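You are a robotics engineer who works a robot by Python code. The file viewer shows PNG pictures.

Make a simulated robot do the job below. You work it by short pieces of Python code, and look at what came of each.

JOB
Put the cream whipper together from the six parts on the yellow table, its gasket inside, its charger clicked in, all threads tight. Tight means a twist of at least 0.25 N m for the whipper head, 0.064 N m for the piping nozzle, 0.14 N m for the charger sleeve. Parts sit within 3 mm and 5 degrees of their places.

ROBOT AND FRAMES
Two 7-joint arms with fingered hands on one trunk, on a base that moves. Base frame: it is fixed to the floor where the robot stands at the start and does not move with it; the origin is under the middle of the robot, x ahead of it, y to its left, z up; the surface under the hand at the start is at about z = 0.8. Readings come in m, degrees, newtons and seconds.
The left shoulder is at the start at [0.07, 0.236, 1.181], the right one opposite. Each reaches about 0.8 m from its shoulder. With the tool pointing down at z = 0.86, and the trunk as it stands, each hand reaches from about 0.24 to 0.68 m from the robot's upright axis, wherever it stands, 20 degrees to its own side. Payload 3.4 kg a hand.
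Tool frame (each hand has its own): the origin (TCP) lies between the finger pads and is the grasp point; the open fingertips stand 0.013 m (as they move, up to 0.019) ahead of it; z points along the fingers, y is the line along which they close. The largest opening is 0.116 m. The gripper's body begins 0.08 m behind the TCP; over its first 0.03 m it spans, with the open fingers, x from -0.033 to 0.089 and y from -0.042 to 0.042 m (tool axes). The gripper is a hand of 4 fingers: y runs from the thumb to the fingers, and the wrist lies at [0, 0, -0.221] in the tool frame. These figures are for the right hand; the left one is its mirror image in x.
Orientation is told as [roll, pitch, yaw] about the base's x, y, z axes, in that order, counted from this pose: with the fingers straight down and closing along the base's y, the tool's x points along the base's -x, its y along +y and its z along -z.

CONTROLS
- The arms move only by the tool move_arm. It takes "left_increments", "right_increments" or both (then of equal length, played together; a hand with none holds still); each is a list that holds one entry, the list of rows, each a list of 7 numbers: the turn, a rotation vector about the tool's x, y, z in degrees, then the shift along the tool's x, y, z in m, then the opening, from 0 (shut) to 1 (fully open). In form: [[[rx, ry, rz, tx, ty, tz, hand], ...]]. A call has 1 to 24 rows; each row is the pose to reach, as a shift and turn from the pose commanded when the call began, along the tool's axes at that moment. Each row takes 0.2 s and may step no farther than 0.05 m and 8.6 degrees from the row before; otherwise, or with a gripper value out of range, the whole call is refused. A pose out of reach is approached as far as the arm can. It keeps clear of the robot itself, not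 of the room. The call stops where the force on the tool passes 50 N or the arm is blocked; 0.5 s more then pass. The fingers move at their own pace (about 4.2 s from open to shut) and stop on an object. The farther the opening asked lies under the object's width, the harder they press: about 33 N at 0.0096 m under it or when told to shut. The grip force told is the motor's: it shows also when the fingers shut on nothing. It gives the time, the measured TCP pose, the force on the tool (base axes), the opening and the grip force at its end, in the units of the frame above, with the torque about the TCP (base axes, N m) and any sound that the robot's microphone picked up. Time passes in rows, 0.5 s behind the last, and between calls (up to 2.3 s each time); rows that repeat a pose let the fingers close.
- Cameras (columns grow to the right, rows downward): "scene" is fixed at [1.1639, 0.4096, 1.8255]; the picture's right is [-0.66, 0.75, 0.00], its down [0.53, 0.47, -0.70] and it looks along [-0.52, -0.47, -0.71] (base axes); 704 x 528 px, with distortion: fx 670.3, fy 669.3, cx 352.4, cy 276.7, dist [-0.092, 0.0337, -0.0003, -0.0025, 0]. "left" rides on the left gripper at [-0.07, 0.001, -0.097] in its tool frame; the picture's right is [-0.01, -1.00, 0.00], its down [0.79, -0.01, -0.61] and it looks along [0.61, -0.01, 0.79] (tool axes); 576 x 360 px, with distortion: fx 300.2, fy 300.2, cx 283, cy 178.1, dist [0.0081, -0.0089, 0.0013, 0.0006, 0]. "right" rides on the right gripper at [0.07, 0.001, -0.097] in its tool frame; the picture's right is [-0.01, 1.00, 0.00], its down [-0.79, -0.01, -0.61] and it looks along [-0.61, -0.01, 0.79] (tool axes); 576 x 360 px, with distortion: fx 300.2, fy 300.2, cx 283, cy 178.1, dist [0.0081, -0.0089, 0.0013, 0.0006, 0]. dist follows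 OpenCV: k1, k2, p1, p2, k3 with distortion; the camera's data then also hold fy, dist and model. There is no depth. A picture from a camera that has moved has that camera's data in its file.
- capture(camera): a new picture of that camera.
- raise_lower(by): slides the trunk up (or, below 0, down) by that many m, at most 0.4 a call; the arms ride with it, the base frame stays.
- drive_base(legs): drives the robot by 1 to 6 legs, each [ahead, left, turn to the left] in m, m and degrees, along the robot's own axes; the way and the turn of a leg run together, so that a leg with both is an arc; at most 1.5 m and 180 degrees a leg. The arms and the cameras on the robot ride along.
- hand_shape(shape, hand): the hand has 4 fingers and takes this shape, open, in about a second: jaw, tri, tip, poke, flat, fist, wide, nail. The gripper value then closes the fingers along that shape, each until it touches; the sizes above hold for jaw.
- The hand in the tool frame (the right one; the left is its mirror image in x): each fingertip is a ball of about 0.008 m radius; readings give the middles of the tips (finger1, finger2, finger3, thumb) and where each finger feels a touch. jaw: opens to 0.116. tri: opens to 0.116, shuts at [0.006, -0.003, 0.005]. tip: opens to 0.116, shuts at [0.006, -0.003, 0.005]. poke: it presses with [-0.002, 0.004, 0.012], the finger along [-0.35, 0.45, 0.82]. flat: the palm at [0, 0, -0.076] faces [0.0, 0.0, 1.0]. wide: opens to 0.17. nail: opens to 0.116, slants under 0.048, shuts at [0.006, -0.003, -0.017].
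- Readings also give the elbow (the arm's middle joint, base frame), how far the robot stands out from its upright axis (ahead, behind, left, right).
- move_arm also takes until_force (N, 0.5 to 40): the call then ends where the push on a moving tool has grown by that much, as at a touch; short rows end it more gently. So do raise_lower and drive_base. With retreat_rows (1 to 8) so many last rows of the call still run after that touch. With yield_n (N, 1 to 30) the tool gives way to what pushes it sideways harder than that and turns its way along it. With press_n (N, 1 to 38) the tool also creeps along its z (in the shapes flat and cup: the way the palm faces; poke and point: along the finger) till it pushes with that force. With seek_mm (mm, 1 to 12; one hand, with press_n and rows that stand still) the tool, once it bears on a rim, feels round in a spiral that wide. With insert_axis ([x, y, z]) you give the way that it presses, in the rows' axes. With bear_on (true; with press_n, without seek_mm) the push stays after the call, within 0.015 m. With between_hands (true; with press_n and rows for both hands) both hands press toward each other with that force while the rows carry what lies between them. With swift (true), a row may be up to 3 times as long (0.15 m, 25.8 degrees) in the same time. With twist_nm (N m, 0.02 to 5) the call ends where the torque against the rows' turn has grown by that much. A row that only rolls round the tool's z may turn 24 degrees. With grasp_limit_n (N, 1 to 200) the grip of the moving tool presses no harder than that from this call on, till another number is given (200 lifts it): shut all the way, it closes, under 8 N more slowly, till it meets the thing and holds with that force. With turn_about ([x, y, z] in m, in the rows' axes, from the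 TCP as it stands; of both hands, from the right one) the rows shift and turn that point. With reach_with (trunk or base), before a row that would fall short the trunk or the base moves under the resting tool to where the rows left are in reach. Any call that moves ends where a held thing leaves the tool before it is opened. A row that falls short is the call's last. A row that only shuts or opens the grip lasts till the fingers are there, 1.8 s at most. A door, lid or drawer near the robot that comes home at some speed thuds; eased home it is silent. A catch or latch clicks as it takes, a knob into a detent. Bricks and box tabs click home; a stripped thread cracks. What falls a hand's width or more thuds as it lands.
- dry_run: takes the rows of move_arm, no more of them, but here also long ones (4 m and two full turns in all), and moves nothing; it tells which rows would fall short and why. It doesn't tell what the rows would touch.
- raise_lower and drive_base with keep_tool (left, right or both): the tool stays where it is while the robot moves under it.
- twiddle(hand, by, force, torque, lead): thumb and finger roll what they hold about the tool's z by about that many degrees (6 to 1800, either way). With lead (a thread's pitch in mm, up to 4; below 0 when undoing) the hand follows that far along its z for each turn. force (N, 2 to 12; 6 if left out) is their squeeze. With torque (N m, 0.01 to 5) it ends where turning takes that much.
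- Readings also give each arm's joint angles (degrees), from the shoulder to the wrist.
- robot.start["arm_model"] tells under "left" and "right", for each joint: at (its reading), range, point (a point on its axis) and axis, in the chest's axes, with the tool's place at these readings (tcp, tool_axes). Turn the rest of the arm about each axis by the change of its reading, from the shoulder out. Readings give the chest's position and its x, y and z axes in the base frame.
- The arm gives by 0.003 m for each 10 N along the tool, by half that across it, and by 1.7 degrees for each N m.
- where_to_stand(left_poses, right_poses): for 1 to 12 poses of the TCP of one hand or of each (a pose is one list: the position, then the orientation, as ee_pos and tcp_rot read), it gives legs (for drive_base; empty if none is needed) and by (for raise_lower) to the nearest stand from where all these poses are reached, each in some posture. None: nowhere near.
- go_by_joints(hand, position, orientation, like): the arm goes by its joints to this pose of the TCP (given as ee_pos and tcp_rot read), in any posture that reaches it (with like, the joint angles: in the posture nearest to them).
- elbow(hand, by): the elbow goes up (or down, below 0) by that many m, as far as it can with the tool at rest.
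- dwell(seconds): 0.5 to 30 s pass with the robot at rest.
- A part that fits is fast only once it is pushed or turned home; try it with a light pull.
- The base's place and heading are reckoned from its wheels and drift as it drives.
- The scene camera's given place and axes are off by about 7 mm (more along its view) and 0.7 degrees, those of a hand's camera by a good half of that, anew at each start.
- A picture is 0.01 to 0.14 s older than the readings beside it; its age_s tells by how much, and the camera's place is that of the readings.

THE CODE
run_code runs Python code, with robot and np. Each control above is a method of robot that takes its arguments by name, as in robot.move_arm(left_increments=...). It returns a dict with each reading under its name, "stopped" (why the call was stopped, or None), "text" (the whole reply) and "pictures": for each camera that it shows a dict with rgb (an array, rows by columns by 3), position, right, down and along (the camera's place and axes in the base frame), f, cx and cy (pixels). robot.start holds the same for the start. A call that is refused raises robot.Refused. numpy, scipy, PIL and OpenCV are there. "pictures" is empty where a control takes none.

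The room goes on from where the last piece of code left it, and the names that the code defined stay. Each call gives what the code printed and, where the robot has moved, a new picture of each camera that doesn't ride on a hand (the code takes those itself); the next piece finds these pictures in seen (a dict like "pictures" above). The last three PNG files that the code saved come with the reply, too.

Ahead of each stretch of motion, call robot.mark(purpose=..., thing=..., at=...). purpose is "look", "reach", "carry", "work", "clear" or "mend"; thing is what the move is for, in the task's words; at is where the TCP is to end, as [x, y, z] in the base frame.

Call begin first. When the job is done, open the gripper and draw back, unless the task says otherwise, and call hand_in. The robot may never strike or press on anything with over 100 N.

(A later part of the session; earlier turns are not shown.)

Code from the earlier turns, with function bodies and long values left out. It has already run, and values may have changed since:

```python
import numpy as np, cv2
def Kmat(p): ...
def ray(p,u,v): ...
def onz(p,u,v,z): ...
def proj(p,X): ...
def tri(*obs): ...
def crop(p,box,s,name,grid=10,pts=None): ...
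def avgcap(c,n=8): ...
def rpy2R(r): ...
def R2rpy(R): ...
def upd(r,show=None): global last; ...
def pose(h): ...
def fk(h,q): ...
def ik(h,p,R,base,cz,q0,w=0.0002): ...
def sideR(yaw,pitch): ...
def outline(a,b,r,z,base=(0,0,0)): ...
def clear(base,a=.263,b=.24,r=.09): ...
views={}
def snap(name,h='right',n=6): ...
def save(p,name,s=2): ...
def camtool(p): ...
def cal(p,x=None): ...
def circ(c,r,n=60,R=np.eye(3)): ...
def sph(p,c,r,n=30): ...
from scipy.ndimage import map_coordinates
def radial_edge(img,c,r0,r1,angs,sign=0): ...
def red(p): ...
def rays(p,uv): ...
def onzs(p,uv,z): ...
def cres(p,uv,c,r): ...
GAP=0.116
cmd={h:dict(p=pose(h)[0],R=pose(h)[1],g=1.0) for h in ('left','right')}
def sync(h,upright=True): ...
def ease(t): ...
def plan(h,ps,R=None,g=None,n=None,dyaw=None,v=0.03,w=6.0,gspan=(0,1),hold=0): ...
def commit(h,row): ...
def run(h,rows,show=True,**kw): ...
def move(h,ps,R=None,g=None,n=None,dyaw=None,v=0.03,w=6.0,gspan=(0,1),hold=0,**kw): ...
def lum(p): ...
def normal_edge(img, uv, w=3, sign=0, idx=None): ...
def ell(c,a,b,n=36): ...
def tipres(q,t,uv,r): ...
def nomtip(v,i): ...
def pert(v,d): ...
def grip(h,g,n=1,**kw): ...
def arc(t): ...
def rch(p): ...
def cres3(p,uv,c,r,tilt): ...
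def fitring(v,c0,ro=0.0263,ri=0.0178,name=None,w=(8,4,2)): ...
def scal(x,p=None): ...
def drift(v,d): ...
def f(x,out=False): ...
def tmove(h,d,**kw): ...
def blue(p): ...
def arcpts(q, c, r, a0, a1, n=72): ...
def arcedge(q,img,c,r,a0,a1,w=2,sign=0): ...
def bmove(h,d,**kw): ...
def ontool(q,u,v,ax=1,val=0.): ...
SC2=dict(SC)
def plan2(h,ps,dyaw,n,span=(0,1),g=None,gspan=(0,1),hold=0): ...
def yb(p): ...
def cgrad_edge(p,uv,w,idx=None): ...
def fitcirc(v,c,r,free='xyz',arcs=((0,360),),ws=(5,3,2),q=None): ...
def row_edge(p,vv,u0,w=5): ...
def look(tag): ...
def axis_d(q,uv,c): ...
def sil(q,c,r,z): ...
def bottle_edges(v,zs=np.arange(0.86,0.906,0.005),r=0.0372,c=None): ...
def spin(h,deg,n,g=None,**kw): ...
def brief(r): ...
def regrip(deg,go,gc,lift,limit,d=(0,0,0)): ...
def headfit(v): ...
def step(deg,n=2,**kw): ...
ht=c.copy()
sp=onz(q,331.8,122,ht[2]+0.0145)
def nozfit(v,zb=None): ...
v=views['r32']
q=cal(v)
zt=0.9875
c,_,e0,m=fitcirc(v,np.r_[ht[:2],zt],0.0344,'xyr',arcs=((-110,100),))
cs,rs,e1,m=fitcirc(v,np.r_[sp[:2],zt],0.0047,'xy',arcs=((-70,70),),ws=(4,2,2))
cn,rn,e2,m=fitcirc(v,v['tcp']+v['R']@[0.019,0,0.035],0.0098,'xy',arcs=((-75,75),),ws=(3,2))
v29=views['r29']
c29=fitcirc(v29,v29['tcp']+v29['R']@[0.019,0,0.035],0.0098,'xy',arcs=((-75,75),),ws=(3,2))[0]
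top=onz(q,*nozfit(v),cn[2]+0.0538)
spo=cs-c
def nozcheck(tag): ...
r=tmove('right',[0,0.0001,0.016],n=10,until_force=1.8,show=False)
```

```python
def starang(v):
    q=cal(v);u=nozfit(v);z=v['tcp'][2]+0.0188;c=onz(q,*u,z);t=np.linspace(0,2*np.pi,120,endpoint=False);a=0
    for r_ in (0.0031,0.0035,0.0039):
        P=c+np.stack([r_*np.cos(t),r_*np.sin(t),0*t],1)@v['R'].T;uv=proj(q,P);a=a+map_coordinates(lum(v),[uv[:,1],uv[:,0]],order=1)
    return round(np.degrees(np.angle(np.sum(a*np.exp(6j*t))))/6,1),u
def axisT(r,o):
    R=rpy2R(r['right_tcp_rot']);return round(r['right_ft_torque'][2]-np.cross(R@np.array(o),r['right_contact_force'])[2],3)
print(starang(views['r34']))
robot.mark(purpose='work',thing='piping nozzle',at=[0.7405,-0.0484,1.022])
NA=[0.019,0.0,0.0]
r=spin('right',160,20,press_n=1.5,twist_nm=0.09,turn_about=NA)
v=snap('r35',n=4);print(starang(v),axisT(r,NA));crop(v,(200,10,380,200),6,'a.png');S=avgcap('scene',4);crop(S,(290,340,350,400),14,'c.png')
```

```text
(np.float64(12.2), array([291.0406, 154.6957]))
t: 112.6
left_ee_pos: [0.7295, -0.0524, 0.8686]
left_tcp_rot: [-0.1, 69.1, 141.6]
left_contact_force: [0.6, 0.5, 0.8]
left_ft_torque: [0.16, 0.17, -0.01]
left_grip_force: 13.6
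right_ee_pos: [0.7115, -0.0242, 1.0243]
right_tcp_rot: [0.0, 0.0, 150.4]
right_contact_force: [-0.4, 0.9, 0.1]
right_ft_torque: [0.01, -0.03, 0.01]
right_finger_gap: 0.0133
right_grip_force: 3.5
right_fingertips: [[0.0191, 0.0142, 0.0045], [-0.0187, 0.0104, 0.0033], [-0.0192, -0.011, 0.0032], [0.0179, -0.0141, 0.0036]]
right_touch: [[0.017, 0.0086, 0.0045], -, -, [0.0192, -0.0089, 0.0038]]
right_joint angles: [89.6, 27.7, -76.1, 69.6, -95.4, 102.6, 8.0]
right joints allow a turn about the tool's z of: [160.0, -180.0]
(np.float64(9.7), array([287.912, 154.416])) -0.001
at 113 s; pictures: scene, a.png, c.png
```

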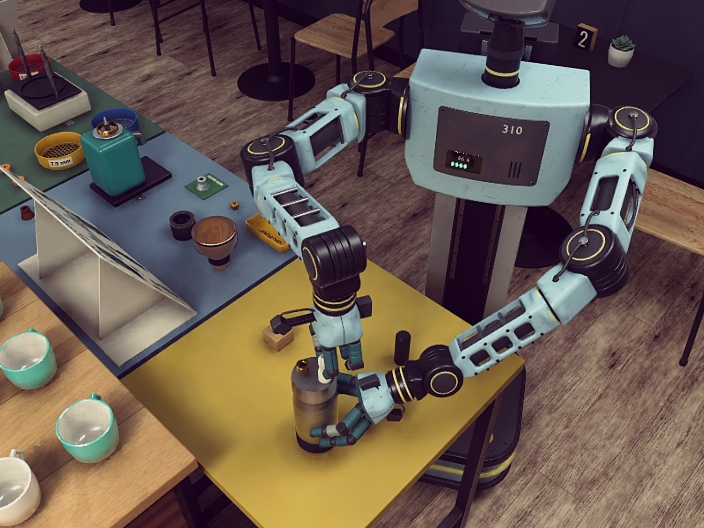

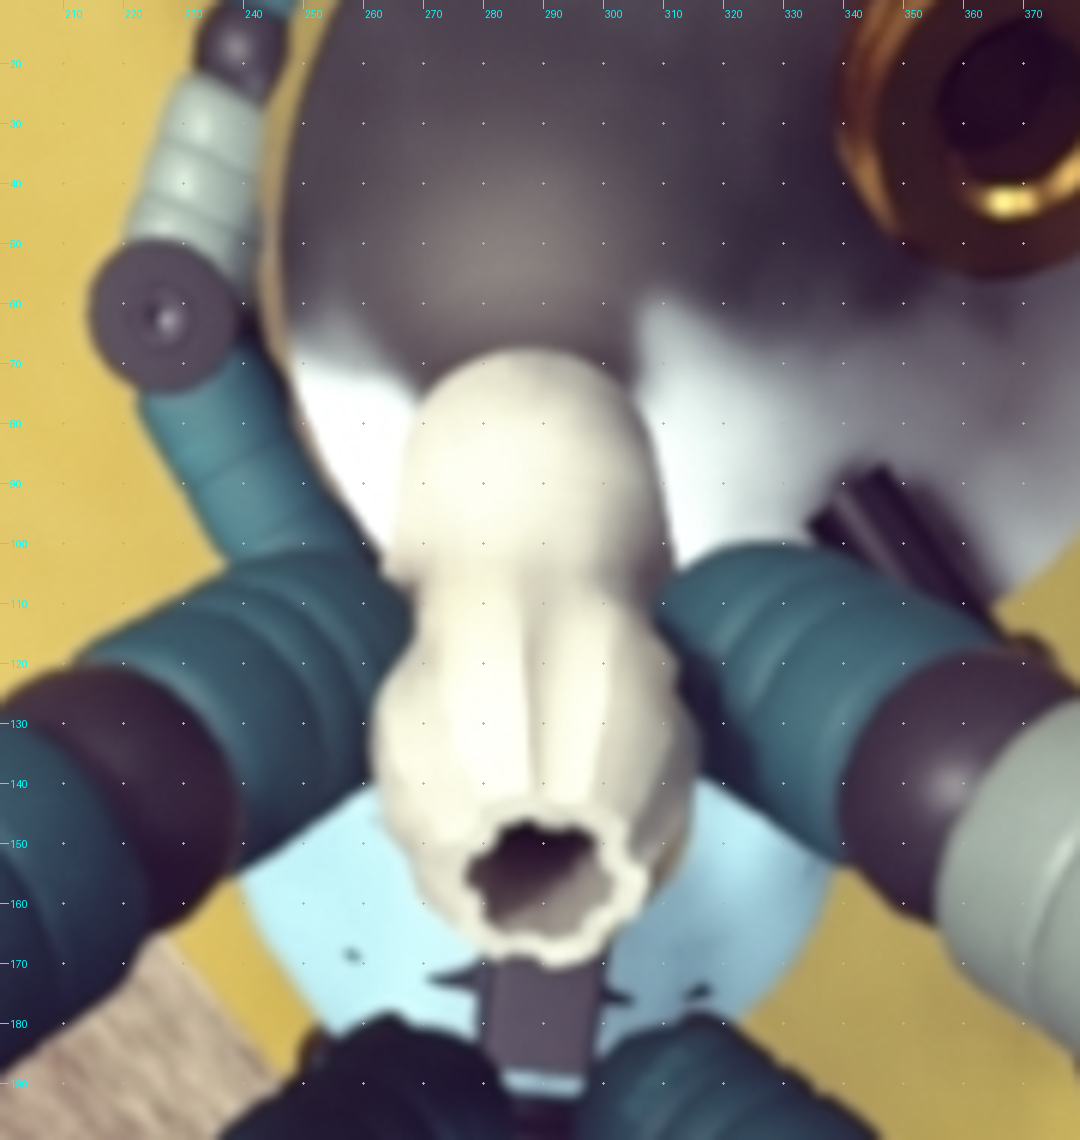

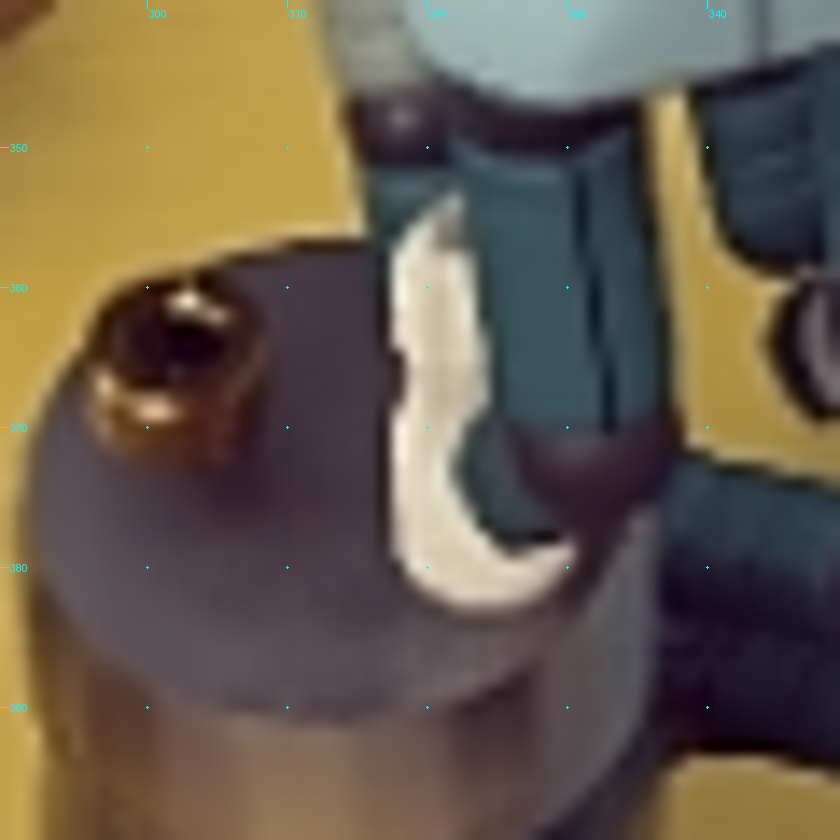

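```python
r=spin('right',160,19,press_n=1.5,twist_nm=0.09,turn_about=NA)
v=snap('r36',n=4);print(starang(v),axisT(r,NA));crop(v,(200,10,380,200),6,'a.png')
def nozh(v):
    c,rr,e0,m=fitcirc(v,np.r_[ht[:2],zt],0.0344,'xyz',arcs=((-95,95),))
    cn=fitcirc(v,v['tcp']+v['R']@[0.019,0,0.035],0.0098,'xy',arcs=((-75,75),),ws=(4,2))[0]
    print('head in tool',v['R'].T@(c-v['tcp']),c,round(m,2),'nozzle base',v['R'].T@(cn-v['tcp']))
nozh(views['r34']);nozh(v)
```

```text
t: 117.0
left_ee_pos: [0.7296, -0.0523, 0.8687]
left_tcp_rot: [-0.4, 69.2, 141.3]
left_contact_force: [-1.0, -0.9, 1.5]
left_ft_torque: [0.25, 0.13, 0.01]
left_grip_force: 12.9
right_ee_pos: [0.7474, -0.0374, 1.0242]
right_tcp_rot: [0.0, -0.2, -9.9]
right_contact_force: [-0.5, 1.4, 0.4]
right_ft_torque: [0.05, 0.0, -0.01]
right_finger_gap: 0.0133
right_grip_force: 3.6
right_fingertips: [[0.0189, 0.0152, 0.0049], [-0.0187, 0.0104, 0.0033], [-0.0192, -0.011, 0.0032], [0.0179, -0.0141, 0.0036]]
right_touch: [[0.0173, 0.0095, 0.0037], -, -, [0.0191, -0.0077, 0.0034]]
right_joint angles: [88.3, 25.6, -72.4, 60.1, -100.3, 103.5, 159.8]
right joints allow a turn about the tool's z of: [10.0, -330.0]
(np.float64(10.1), array([291.4636, 155.6618])) 0.015
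head in tool [ 0.0008 -0.01    0.0381] [ 0.7324 -0.0541  0.9865] 0.07 nozzle base [0.0194 0.0001 0.035 ]
head in tool [ 0.0119 -0.0193  0.0369] [ 0.7325 -0.0544  0.9873] 0.07 nozzle base [0.0195 0.0004 0.035 ]
at 117 s; pictures: scene, a.png
```

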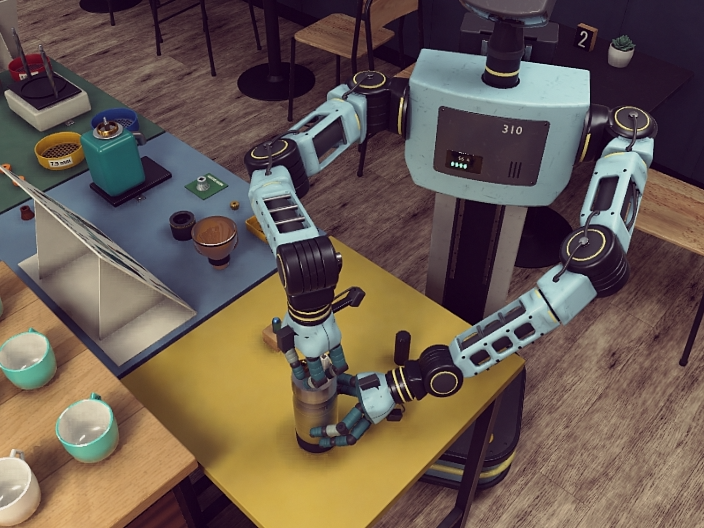

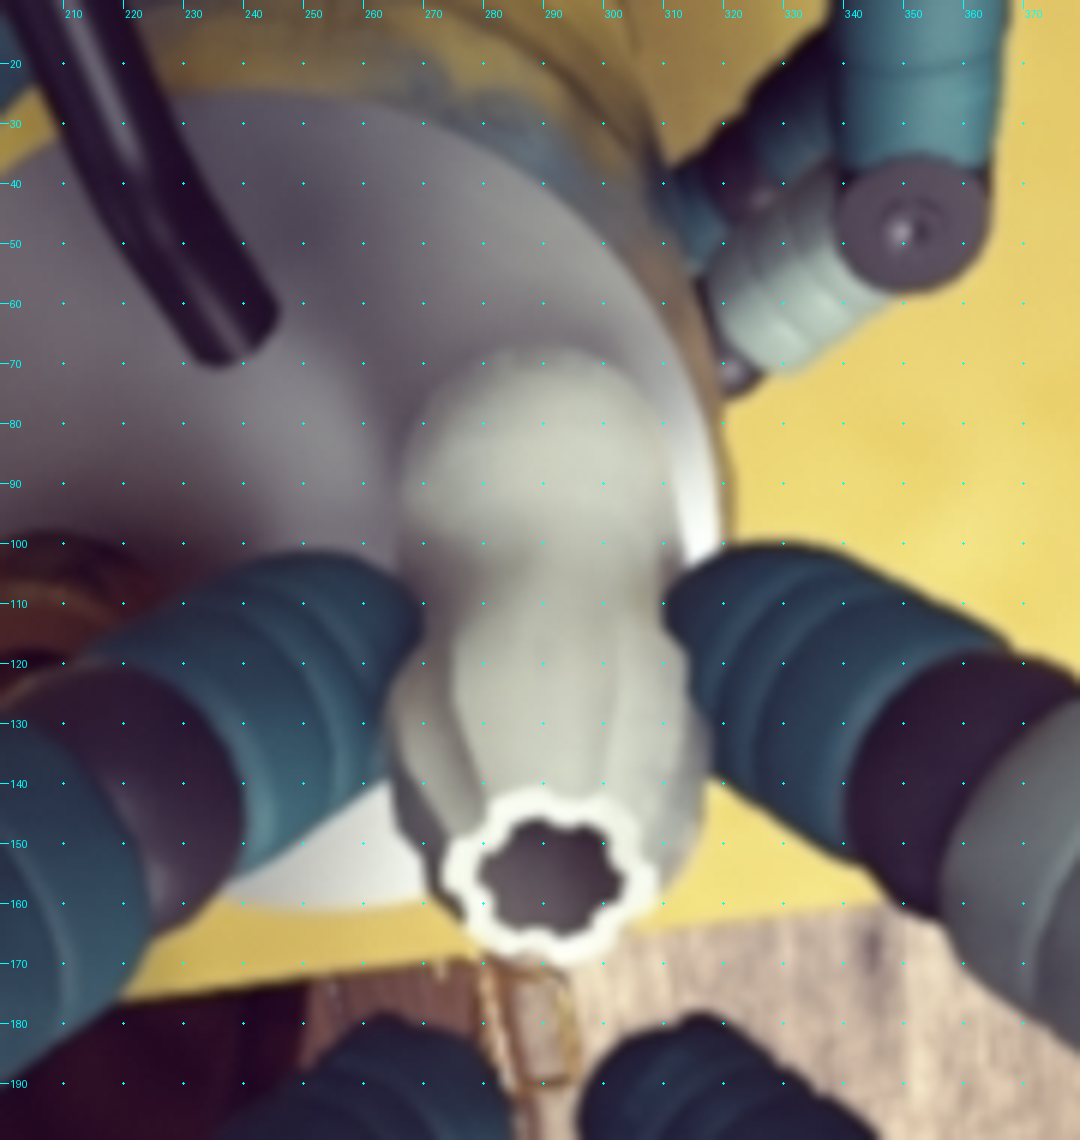

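```python
def regrip2(deg,go,gc,limit,about,n=17,d=(0,0,0)):
    rows=[[0,0,0,0,0,0,go]]+[[0,0,-deg*(0.6*(i/n)+0.4*(3*(i/n)**2-2*(i/n)**3)),*(np.array(d)*i/n),go] for i in range(1,n+1)]
    rows.append(rows[-1][:6]+[gc]);rows=[[float(x) for x in row] for row in rows]
    try: r=robot.move_arm(right_increments=[rows],grasp_limit_n=limit,turn_about=about)
    except robot.Refused as e:
        print(e);r=robot.move_arm(right_increments=[rows],grasp_limit_n=limit,turn_about=about,swift=True)
    upd(r);sync('right');cmd['right']['g']=gc;brief(r);return r
r=regrip2(320,0.027/GAP,0.0095/GAP,4,NA)
v=snap('r37',n=4);print(starang(v));nozh(v);crop(v,(200,10,380,200),6,'a.png')
```

```text
row 2 steps farther than a row can; nothing moved
t: 122.7
left_ee_pos: [0.7296, -0.052, 0.8688]
left_tcp_rot: [-0.3, 69.2, 141.4]
left_contact_force: [-0.1, 1.2, 1.9]
left_ft_torque: [0.17, 0.15, 0.0]
left_grip_force: 12.8
right_ee_pos: [0.7407, -0.0488, 1.0235]
right_tcp_rot: [-0.1, 0.2, -49.8]
right_contact_force: [-0.9, -0.4, 0.8]
right_ft_torque: [-0.05, 0.02, -0.03]
right_finger_gap: 0.0127
right_grip_force: 4.2
right_fingertips: [[0.0197, 0.0149, 0.0037], [-0.0186, 0.0096, 0.0027], [-0.0194, -0.0087, 0.0027], [0.0185, -0.0142, 0.0042]]
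right_touch: [[0.0198, 0.0088, 0.0044], -, -, [0.0201, -0.0087, 0.0034]]
right_joint angles: [91.4, 29.7, -79.1, 64.8, -93.8, 100.9, -158.2]
right joints allow a turn about the tool's z of: [330.0, -10.0]
(np.float64(-29.5), array([291.4667, 152.7639]))
head in tool [ 0.0017 -0.0097  0.0368] [ 0.732  -0.0537  0.9868] 0.09 nozzle base [0.0203 0.0004 0.035 ]
at 123 s; pictures: scene, a.png
```

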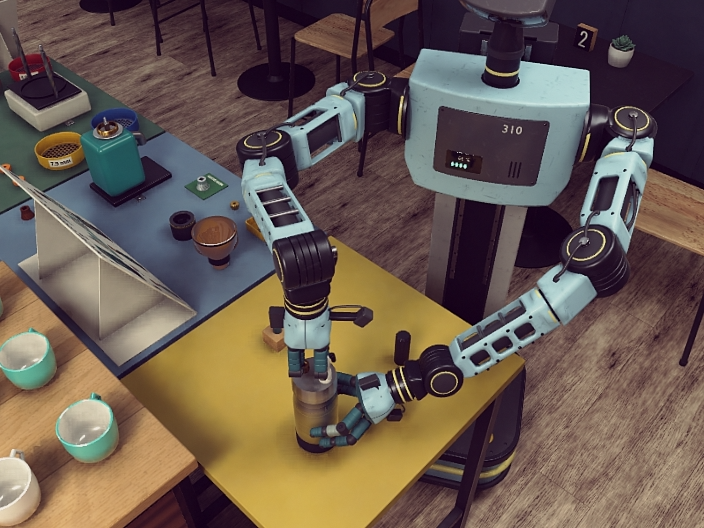

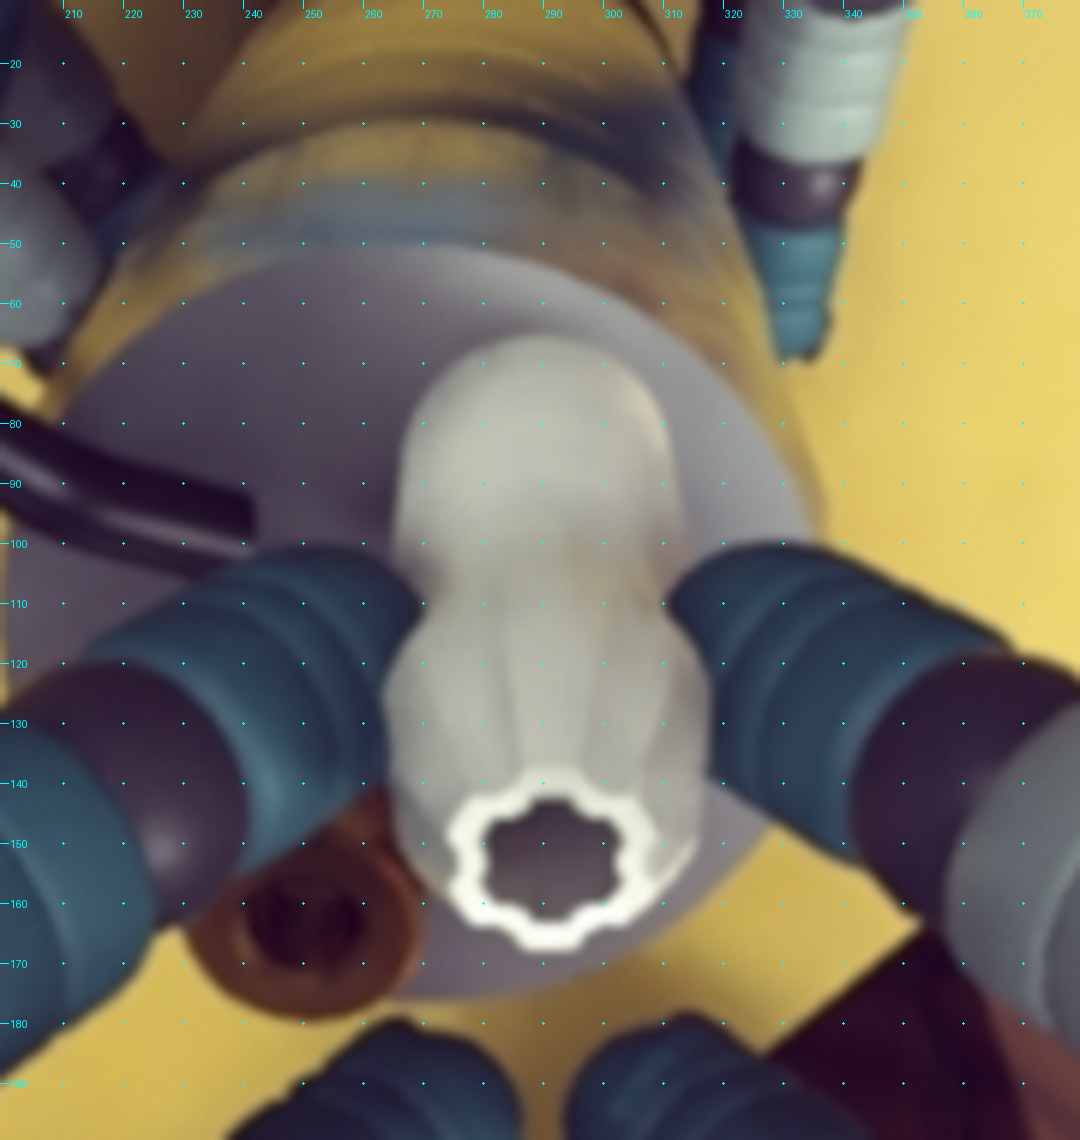

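```python
NA=[0.0195,0.0001,0.0];a0=starang(views['r37'])[0]
for k in range(2):
    r=spin('right',160,19,press_n=1.5,twist_nm=0.07,turn_about=NA)
    v=snap('r38',n=4);a=starang(v);sl=(a[0]-a0+30)%60-30;print(a,'slip',sl,'T',axisT(r,NA));crop(v,(200,10,380,200),6,'a.png')
    if r['stopped'] or abs(sl)>6: break
else: nozh(v)
```

```text
t: 127.1
left_ee_pos: [0.7295, -0.0524, 0.8686]
left_tcp_rot: [-0.2, 68.9, 141.6]
left_contact_force: [2.2, -1.0, 0.3]
left_ft_torque: [0.21, 0.2, -0.05]
left_grip_force: 13.1
right_ee_pos: [0.7109, -0.0234, 1.022]
right_tcp_rot: [-0.1, -0.1, 150.3]
right_contact_force: [-1.9, 1.4, 1.8]
right_ft_torque: [-0.03, -0.07, 0.0]
right_finger_gap: 0.012
right_grip_force: 4.1
right_fingertips: [[0.0196, 0.0139, 0.0055], [-0.0188, 0.0089, 0.0032], [-0.0196, -0.0084, 0.0018], [0.0177, -0.0137, 0.0049]]
right_touch: [[0.0197, 0.0091, 0.0042], -, -, [0.0198, -0.0086, 0.0036]]
right_joint angles: [89.2, 27.7, -75.9, 69.8, -95.6, 102.3, 8.0]
right joints allow a turn about the tool's z of: [160.0, -180.0]
(np.float64(28.7), array([289.4037, 154.1074])) slip -1.7999999999999972 T -0.005
t: 131.5
left_ee_pos: [0.7293, -0.0521, 0.8688]
left_tcp_rot: [-0.3, 69.0, 141.5]
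left_contact_force: [-0.5, -1.0, 0.9]
left_ft_torque: [0.2, 0.18, -0.02]
left_grip_force: 13.1
right_ee_pos: [0.747, -0.037, 1.0217]
right_tcp_rot: [0.0, 0.0, -9.8]
right_contact_force: [1.5, 1.0, 0.8]
right_ft_torque: [0.03, 0.03, -0.02]
right_finger_gap: 0.0121
right_grip_force: 4.0
right_fingertips: [[0.019, 0.0156, 0.0045], [-0.0188, 0.0089, 0.0032], [-0.0196, -0.0084, 0.0018], [0.0177, -0.014, 0.0036]]
right_touch: [[0.0204, 0.0086, 0.0054], -, -, [0.0199, -0.0082, 0.0041]]
right_joint angles: [87.9, 25.4, -72.1, 59.7, -100.5, 103.6, 159.8]
right joints allow a turn about the tool's z of: [10.0, -330.0]
(np.float64(26.9), array([292.769 , 154.2732])) slip -3.5999999999999943 T 0.004
head in tool [ 0.0124 -0.019   0.0346] [ 0.7316 -0.0536  0.9871] 0.08 nozzle base [0.0181 0.002  0.035 ]
at 132 s; pictures: scene, a.png
```

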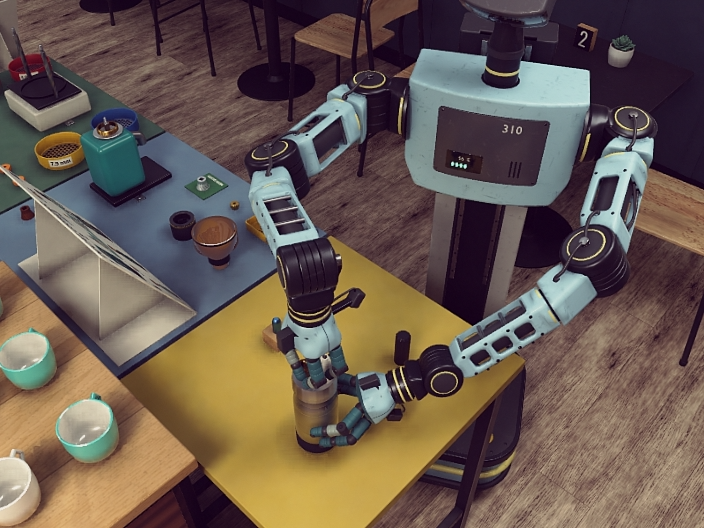

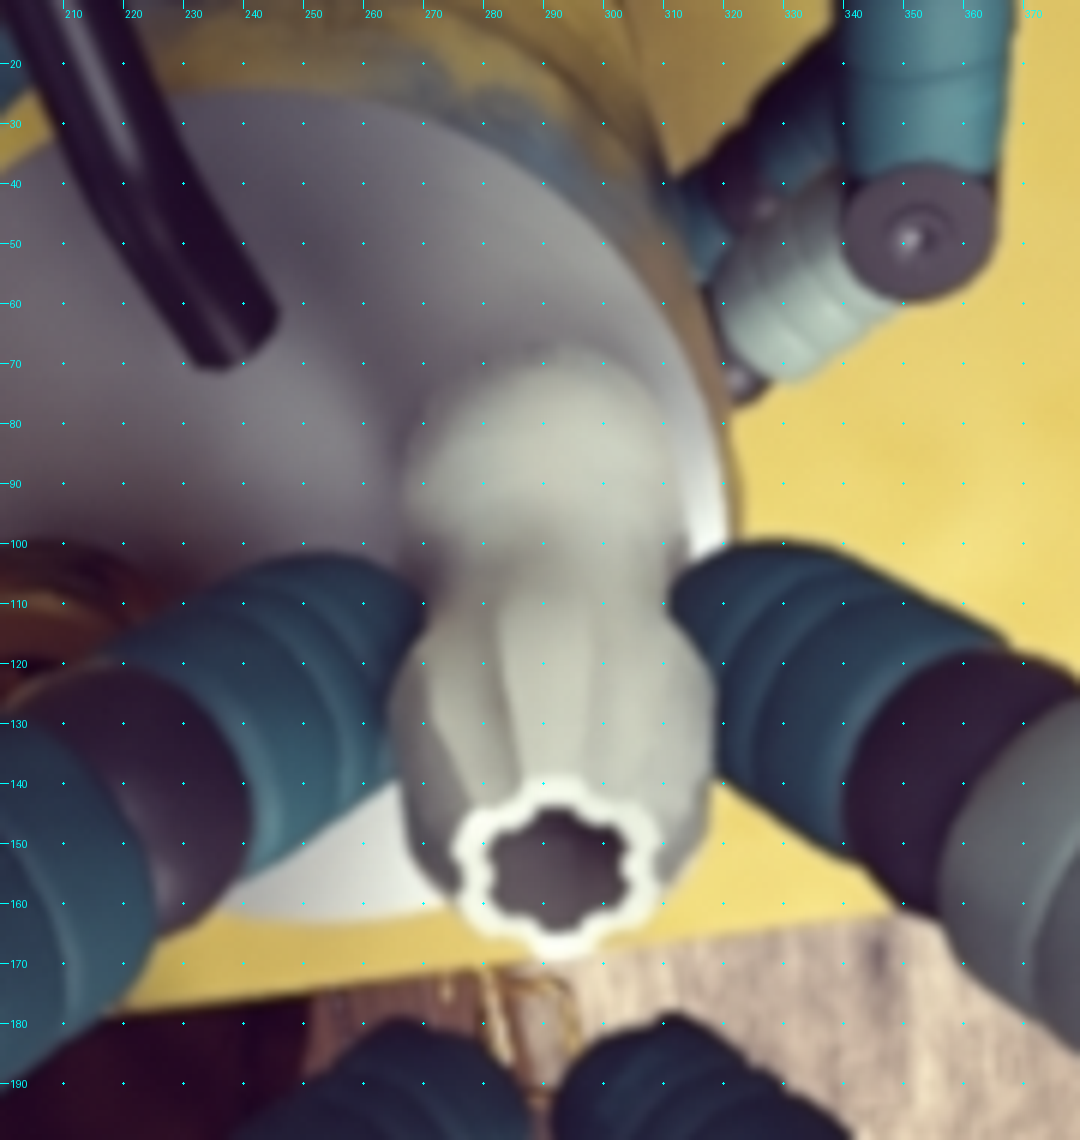

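```python
r=regrip2(320,0.027/GAP,0.005/GAP,6,NA,d=(0.0005,0.0004,-0.0005))
v=snap('r39',n=4);a0,u=starang(v);print(a0,u);X=onz(cal(v),*u,v['tcp'][2]+0.0188);o=v['R'].T@(X-v['tcp']);print(o)
NA=[float(np.clip(o[0]+0.0002,0.018,0.0205)),float(np.clip(o[1]-0.0005,-.001,.001)),0.0]
for k in range(2):
    r=spin('right',160,22,press_n=1.5,twist_nm=0.06,turn_about=NA)
    v=snap('r40',n=4);a=starang(v);sl=(a[0]-a0+30)%60-30;print(a,'slip',sl,'T',axisT(r,NA));crop(v,(200,10,380,200),6,'a.png')
    if r['stopped'] or abs(sl)>5: break
```

```text
row 2 steps farther than a row can; nothing moved
t: 137.2
left_ee_pos: [0.7295, -0.0521, 0.8687]
left_tcp_rot: [-0.2, 69.0, 141.6]
left_contact_force: [0.5, -1.4, 1.2]
left_ft_torque: [0.19, 0.18, 0.02]
left_grip_force: 13.0
right_ee_pos: [0.7399, -0.0471, 1.0212]
right_tcp_rot: [0.3, 0.1, -49.7]
right_contact_force: [0.3, 0.1, -0.5]
right_ft_torque: [0.0, 0.0, -0.01]
right_finger_gap: 0.0112
right_grip_force: 6.1
right_fingertips: [[0.0187, 0.0132, 0.0046], [-0.0188, 0.0074, 0.0011], [-0.0188, -0.0066, 0.0019], [0.0173, -0.0146, 0.0053]]
right_touch: [[0.0187, 0.0099, 0.0043], -, -, [0.017, -0.0083, 0.0047]]
right_joint angles: [91.2, 30.0, -79.0, 65.8, -94.1, 100.5, -157.7]
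right joints allow a turn about the tool's z of: [330.0, -10.0]
-13.0 [292.2923 156.7966]
[ 0.0177  0.0009 -0.0188]
t: 142.2
left_ee_pos: [0.7295, -0.0525, 0.8686]
left_tcp_rot: [-0.1, 68.9, 141.6]
left_contact_force: [2.4, -2.2, -0.7]
left_ft_torque: [0.17, 0.21, -0.06]
left_grip_force: 12.9
right_ee_pos: [0.7129, -0.0237, 1.0201]
right_tcp_rot: [-0.3, 0.0, 150.1]
right_contact_force: [-2.5, 0.9, 2.6]
right_ft_torque: [-0.04, 0.0, -0.01]
right_finger_gap: 0.0107
right_grip_force: 6.0
right_fingertips: [[0.0187, 0.0132, 0.0046], [-0.0188, 0.0074, 0.0011], [-0.0188, -0.0066, 0.0019], [0.0173, -0.0146, 0.0053]]
right_touch: [[0.0192, 0.008, 0.0056], -, -, [0.018, -0.0077, 0.0042]]
right_joint angles: [88.9, 27.9, -75.8, 69.8, -96.0, 102.1, 8.3]
right joints allow a turn about the tool's z of: [170.0, -180.0]
(np.float64(-13.7), array([288.685 , 157.3189])) slip -0.6999999999999993 T -0.001
t: 147.3
left_ee_pos: [0.7295, -0.0523, 0.8687]
left_tcp_rot: [-0.3, 69.0, 141.5]
left_contact_force: [-0.9, -1.4, 1.1]
left_ft_torque: [0.16, 0.15, 0.01]
left_grip_force: 13.0
right_ee_pos: [0.7459, -0.0381, 1.0204]
right_tcp_rot: [0.2, -0.1, -9.6]
right_contact_force: [0.6, 0.7, -0.1]
right_ft_torque: [0.02, 0.01, 0.0]
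right_finger_gap: 0.0108
right_grip_force: 6.3
right_fingertips: [[0.0198, 0.0149, 0.0051], [-0.0188, 0.0074, 0.0011], [-0.0188, -0.0066, 0.0019], [0.0189, -0.0133, 0.0042]]
right_touch: [[0.0187, 0.0089, 0.0051], -, -, [0.0193, -0.0075, 0.0039]]
right_joint angles: [87.4, 25.9, -71.6, 60.7, -100.8, 103.5, 160.0]
right joints allow a turn about the tool's z of: [10.0, -330.0]
(np.float64(-14.1), array([294.4872, 157.0342])) slip -1.1000000000000014 T 0.014
at 147 s; pictures: scene, a.png
```

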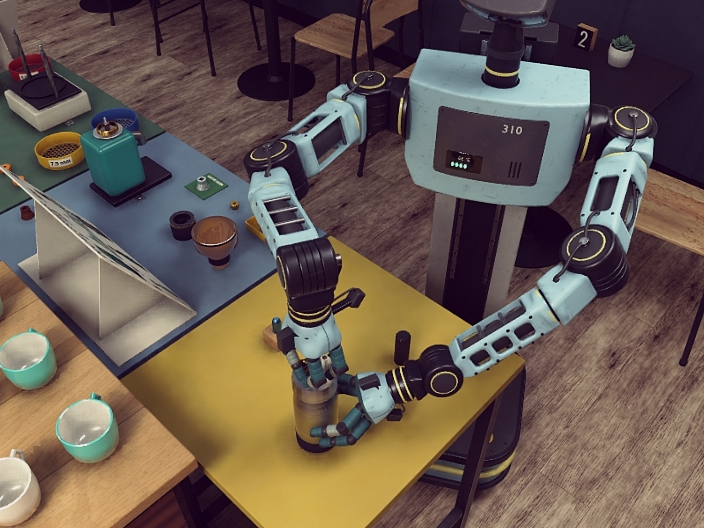

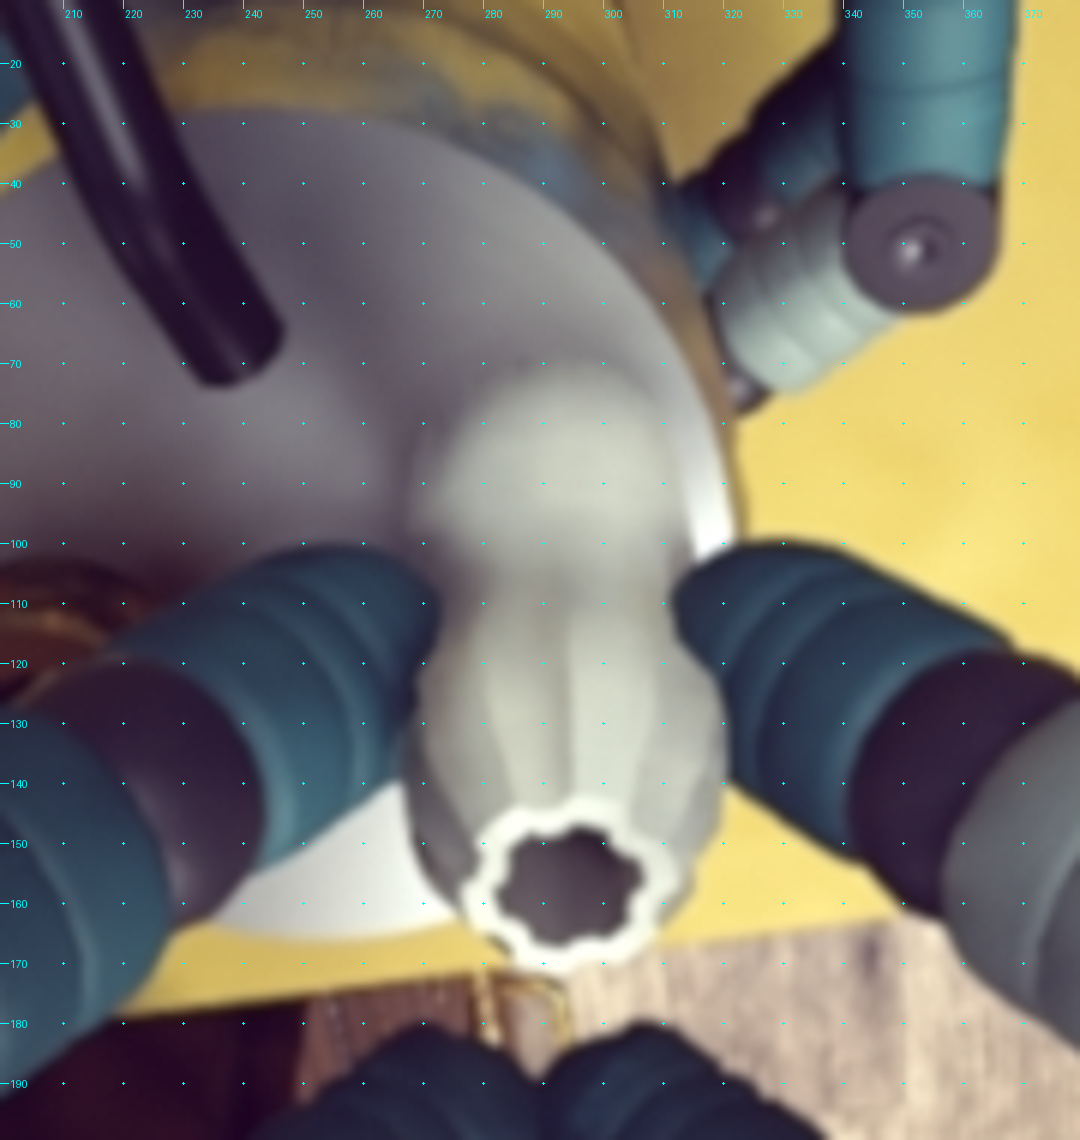

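```python
def nozheight(v):
    q=cal(v);c,rr,e0,m=fitcirc(v,np.r_[ht[:2],zt],0.0344,'xyz',arcs=((-95,95),(150,200)))
    u=nozfit(v);d=rays(q,[u])[0];w=(c+spo)[:2]-q['position'][:2];t=w@d[:2]/(d[:2]@d[:2]);X=q['position']+t*d
    return round(X[2]-c[2],4),round(v['tcp'][2]-c[2],4),(X-c-spo)[:2].round(4),c
for n in ('r33','r34','r36','r37','r38','r39','r40'): print(n,nozheight(views[n]))
S=avgcap('scene',4);crop(S,(290,340,350,400),14,'c.png')
```

```text
r33 (np.float64(0.0751), np.float64(0.0539), array([0.0011, 0.0011]), array([ 0.7318, -0.0542,  0.9872]))
r34 (np.float64(0.0571), np.float64(0.0357), array([-0.0002, -0.0001]), array([ 0.7323, -0.0535,  0.989 ]))
r36 (np.float64(0.058), np.float64(0.0372), array([0.    , 0.0002]), array([ 0.7325, -0.0544,  0.987 ]))
r37 (np.float64(0.0578), np.float64(0.0371), array([0.0003, 0.0002]), array([ 0.7321, -0.0538,  0.9864]))
r38 (np.float64(0.0557), np.float64(0.0346), array([0.    , 0.0003]), array([ 0.7316, -0.0536,  0.9871]))
r39 (np.float64(0.0546), np.float64(0.0327), array([0., 0.]), array([ 0.732 , -0.0524,  0.9885]))
r40 (np.float64(0.0543), np.float64(0.0331), array([0.    , 0.0002]), array([ 0.7315, -0.0544,  0.9873]))
at 147 s; pictures: c.png
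```

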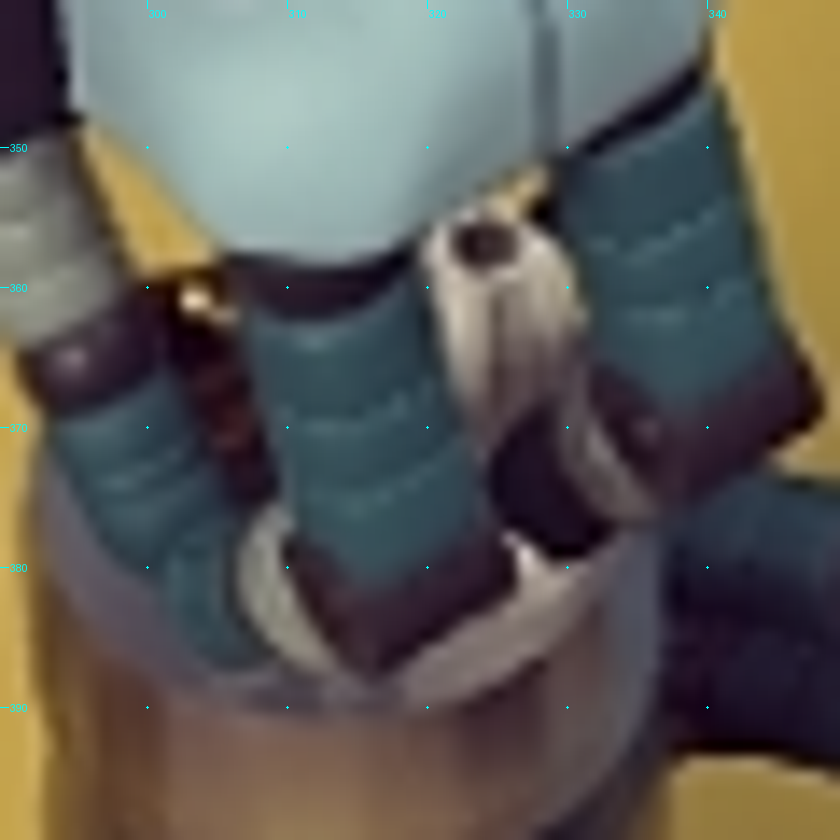

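```python
NA=[0.019,0.0003,0.0]
r=regrip2(260,0.027/GAP,0.005/GAP,6,NA,n=14,d=(-0.0003,0.0006,-0.0008))
v=snap('r41',n=4);a0,u=starang(v);print(a0,u);X=onz(cal(v),*u,zt+0.054);o=v['R'].T@(X-v['tcp']);print(o)
NA=[float(np.clip(o[0],0.018,0.0205)),float(np.clip(o[1]-0.0005,-.001,.001)),0.0]
for k in range(2):
    r=spin('right',125,20,press_n=1.5,twist_nm=0.06,turn_about=NA)
    v=snap('r42',n=4);a=starang(v);sl=(a[0]-a0+30)%60-30;print(a,'slip',sl,'T',axisT(r,NA));crop(v,(200,10,380,200),6,'a.png')
    if r['stopped'] or abs(sl)>5: break
```

```text
row 2 steps farther than a row can; nothing moved
t: 152.5
left_ee_pos: [0.7295, -0.0521, 0.8687]
left_tcp_rot: [-0.2, 69.0, 141.6]
left_contact_force: [-0.4, -0.6, 1.0]
left_ft_torque: [0.14, 0.12, 0.06]
left_grip_force: 13.4
right_ee_pos: [0.7211, -0.0509, 1.0203]
right_tcp_rot: [0.0, 0.1, -109.9]
right_contact_force: [0.4, -0.8, -0.1]
right_ft_torque: [-0.02, 0.0, -0.02]
right_finger_gap: 0.0121
right_grip_force: 5.6
right_fingertips: [[0.0187, 0.0144, 0.0057], [-0.0188, 0.0074, 0.0011], [-0.0188, -0.0066, 0.0019], [0.0188, -0.0147, 0.0041]]
right_touch: [[0.018, 0.0081, 0.0035], -, -, [0.0202, -0.0096, 0.0046]]
right_joint angles: [89.8, 32.7, -77.8, 72.7, -94.0, 101.4, -93.6]
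right joints allow a turn about the tool's z of: [270.0, -70.0]
5.4 [289.7484 157.7778]
[ 0.0189  0.     -0.0212]
t: 157.2
left_ee_pos: [0.7296, -0.0524, 0.8687]
left_tcp_rot: [-0.8, 69.2, 141.1]
left_contact_force: [-0.1, -1.7, 0.5]
left_ft_torque: [0.16, 0.05, -0.06]
left_grip_force: 12.0
right_ee_pos: [0.7159, -0.0176, 1.0199]
right_tcp_rot: [-0.1, -0.1, 125.2]
right_contact_force: [-0.2, 1.6, -0.2]
right_ft_torque: [0.0, -0.02, 0.04]
right_finger_gap: 0.0132
right_grip_force: 4.7
right_fingertips: [[0.0187, 0.0147, 0.0039], [-0.0192, 0.0086, 0.0028], [-0.0195, -0.0095, 0.003], [0.0181, -0.0147, 0.0038]]
right_touch: [[0.0189, 0.0068, 0.0042], -, -, [0.019, -0.01, 0.0045]]
right_joint angles: [88.9, 25.9, -75.7, 67.0, -96.5, 102.0, 32.1]
right joints allow a turn about the tool's z of: [140.0, -200.0]
(np.float64(-14.9), array([286.6844, 154.9617])) slip -20.3 T 0.025
at 157 s; pictures: scene, a.png
```

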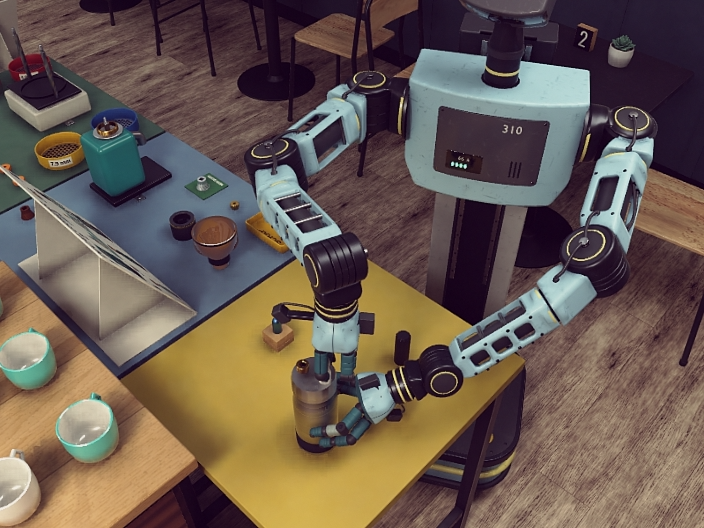

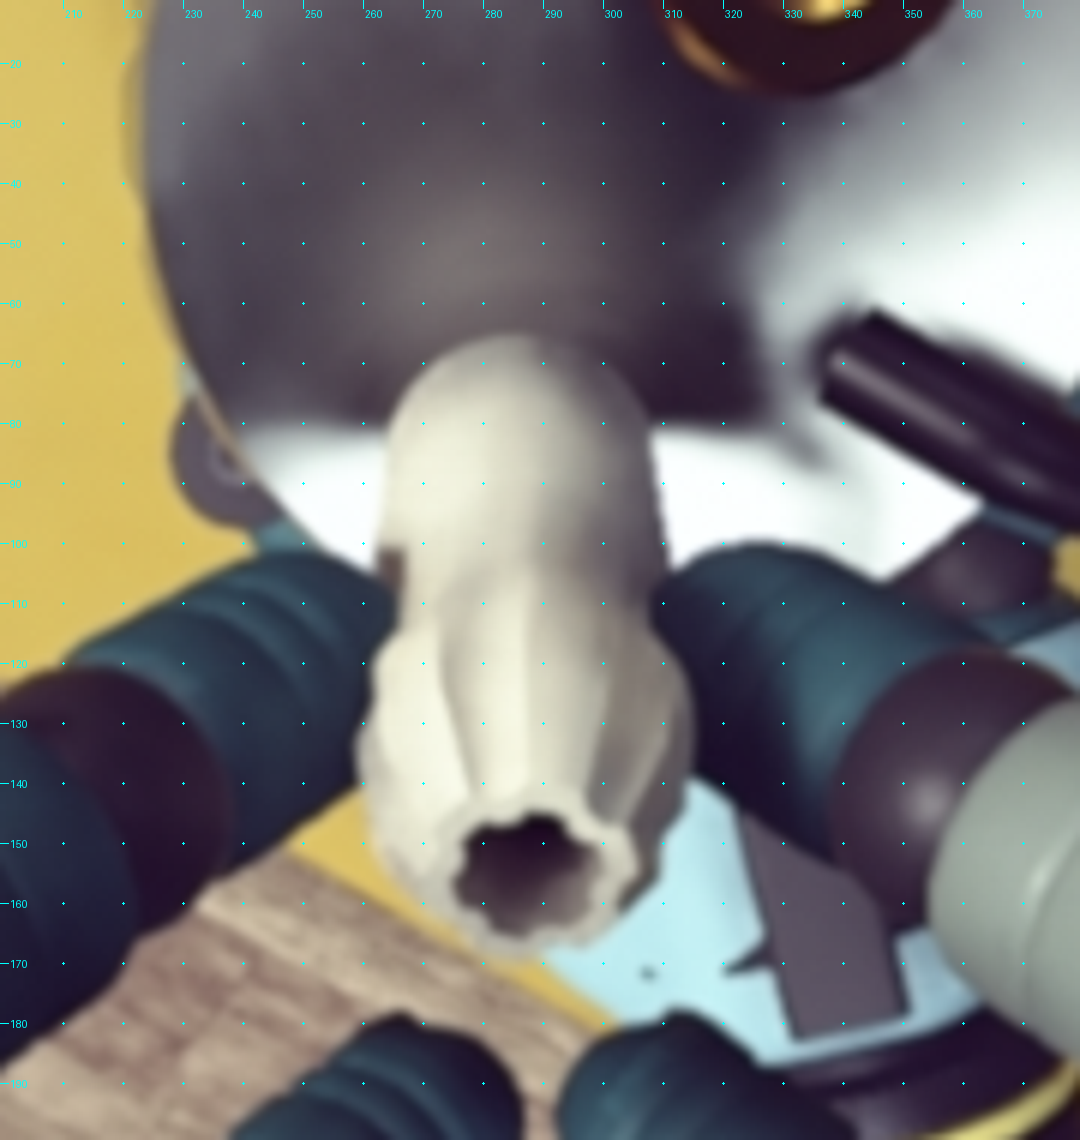

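```python
def step2(deg,about,n=3,**kw):
    g=cmd['right']['g'];rows=[[0,0,deg*(i+1)/n,0,0,0,g] for i in range(n)]
    r=upd(robot.move_arm(right_increments=[rows],turn_about=about,**kw));sync('right')
    print(r['t'],'yaw',r['right_tcp_rot'][2],'z',r['right_ee_pos'][2],'Tax',axisT(r,about),'T',r['right_ft_torque'],'F',r['right_contact_force'],'TL',r['left_ft_torque'][2],'grip',r['right_grip_force'],r['right_finger_gap'],'j7',r['right_joint angles'][6],r['stopped'],[l for l in r['text'].split('\n') if 'heard' in l])
    return r
NA=[0.0195,-0.0006,0.0]
r=grip('right',0.0,grasp_limit_n=14,show=False);brief(r)
for k in range(2):
    r=step2(7,NA);v=snap('r43',n=4);print(starang(v))
    if axisT(r,NA)>0.11: break
crop(v,(200,10,380,200),6,'a.png')
```

```text
t: 158.0
left_ee_pos: [0.7297, -0.0524, 0.8687]
left_tcp_rot: [-0.8, 69.2, 141.1]
left_contact_force: [-1.4, -1.6, 1.6]
left_mean force: [-0.77, -2.17, 1.28]
left_ft_torque: [0.22, 0.03, -0.02]
left_grip_force: 12.5
right_ee_pos: [0.7158, -0.0176, 1.0197]
right_tcp_rot: [0.0, -0.1, 125.3]
right_contact_force: [0.8, 2.4, 0.0]
right_mean force: [0.48, 1.81, 0.06]
right_ft_torque: [0.0, 0.04, 0.08]
right_finger_gap: 0.0122
right_grip_force: 14.8
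right_fingertips: [[0.0187, 0.012, 0.0038], [-0.0193, 0.0057, 0.0007], [-0.0194, -0.0049, 0.0005], [0.0177, -0.0141, 0.0043]]
right_touch: [[0.0194, 0.0073, 0.004], -, -, [0.0191, -0.009, 0.0033]]
right_joint angles: [88.8, 26.0, -75.7, 67.0, -96.4, 102.0, 32.1]
right joints allow a turn about the tool's z of: [140.0, -200.0]
159.1 yaw 118.5 z 1.0195 Tax 0.099 T [0.01, 0.0, 0.12] F [-0.5, 3.0, 0.8] TL -0.05 grip 14.3 0.012 j7 38.2 None []
(np.float64(-16.7), array([286.8877, 156.0888]))
160.1 yaw 111.6 z 1.0181 Tax 0.1 T [-0.01, 0.01, 0.1] F [-0.9, 2.1, 1.7] TL -0.07 grip 14.3 0.0119 j7 44.5 None []
(np.float64(-20.1), array([287.0692, 156.6874]))
at 160 s; pictures: scene, a.png
```

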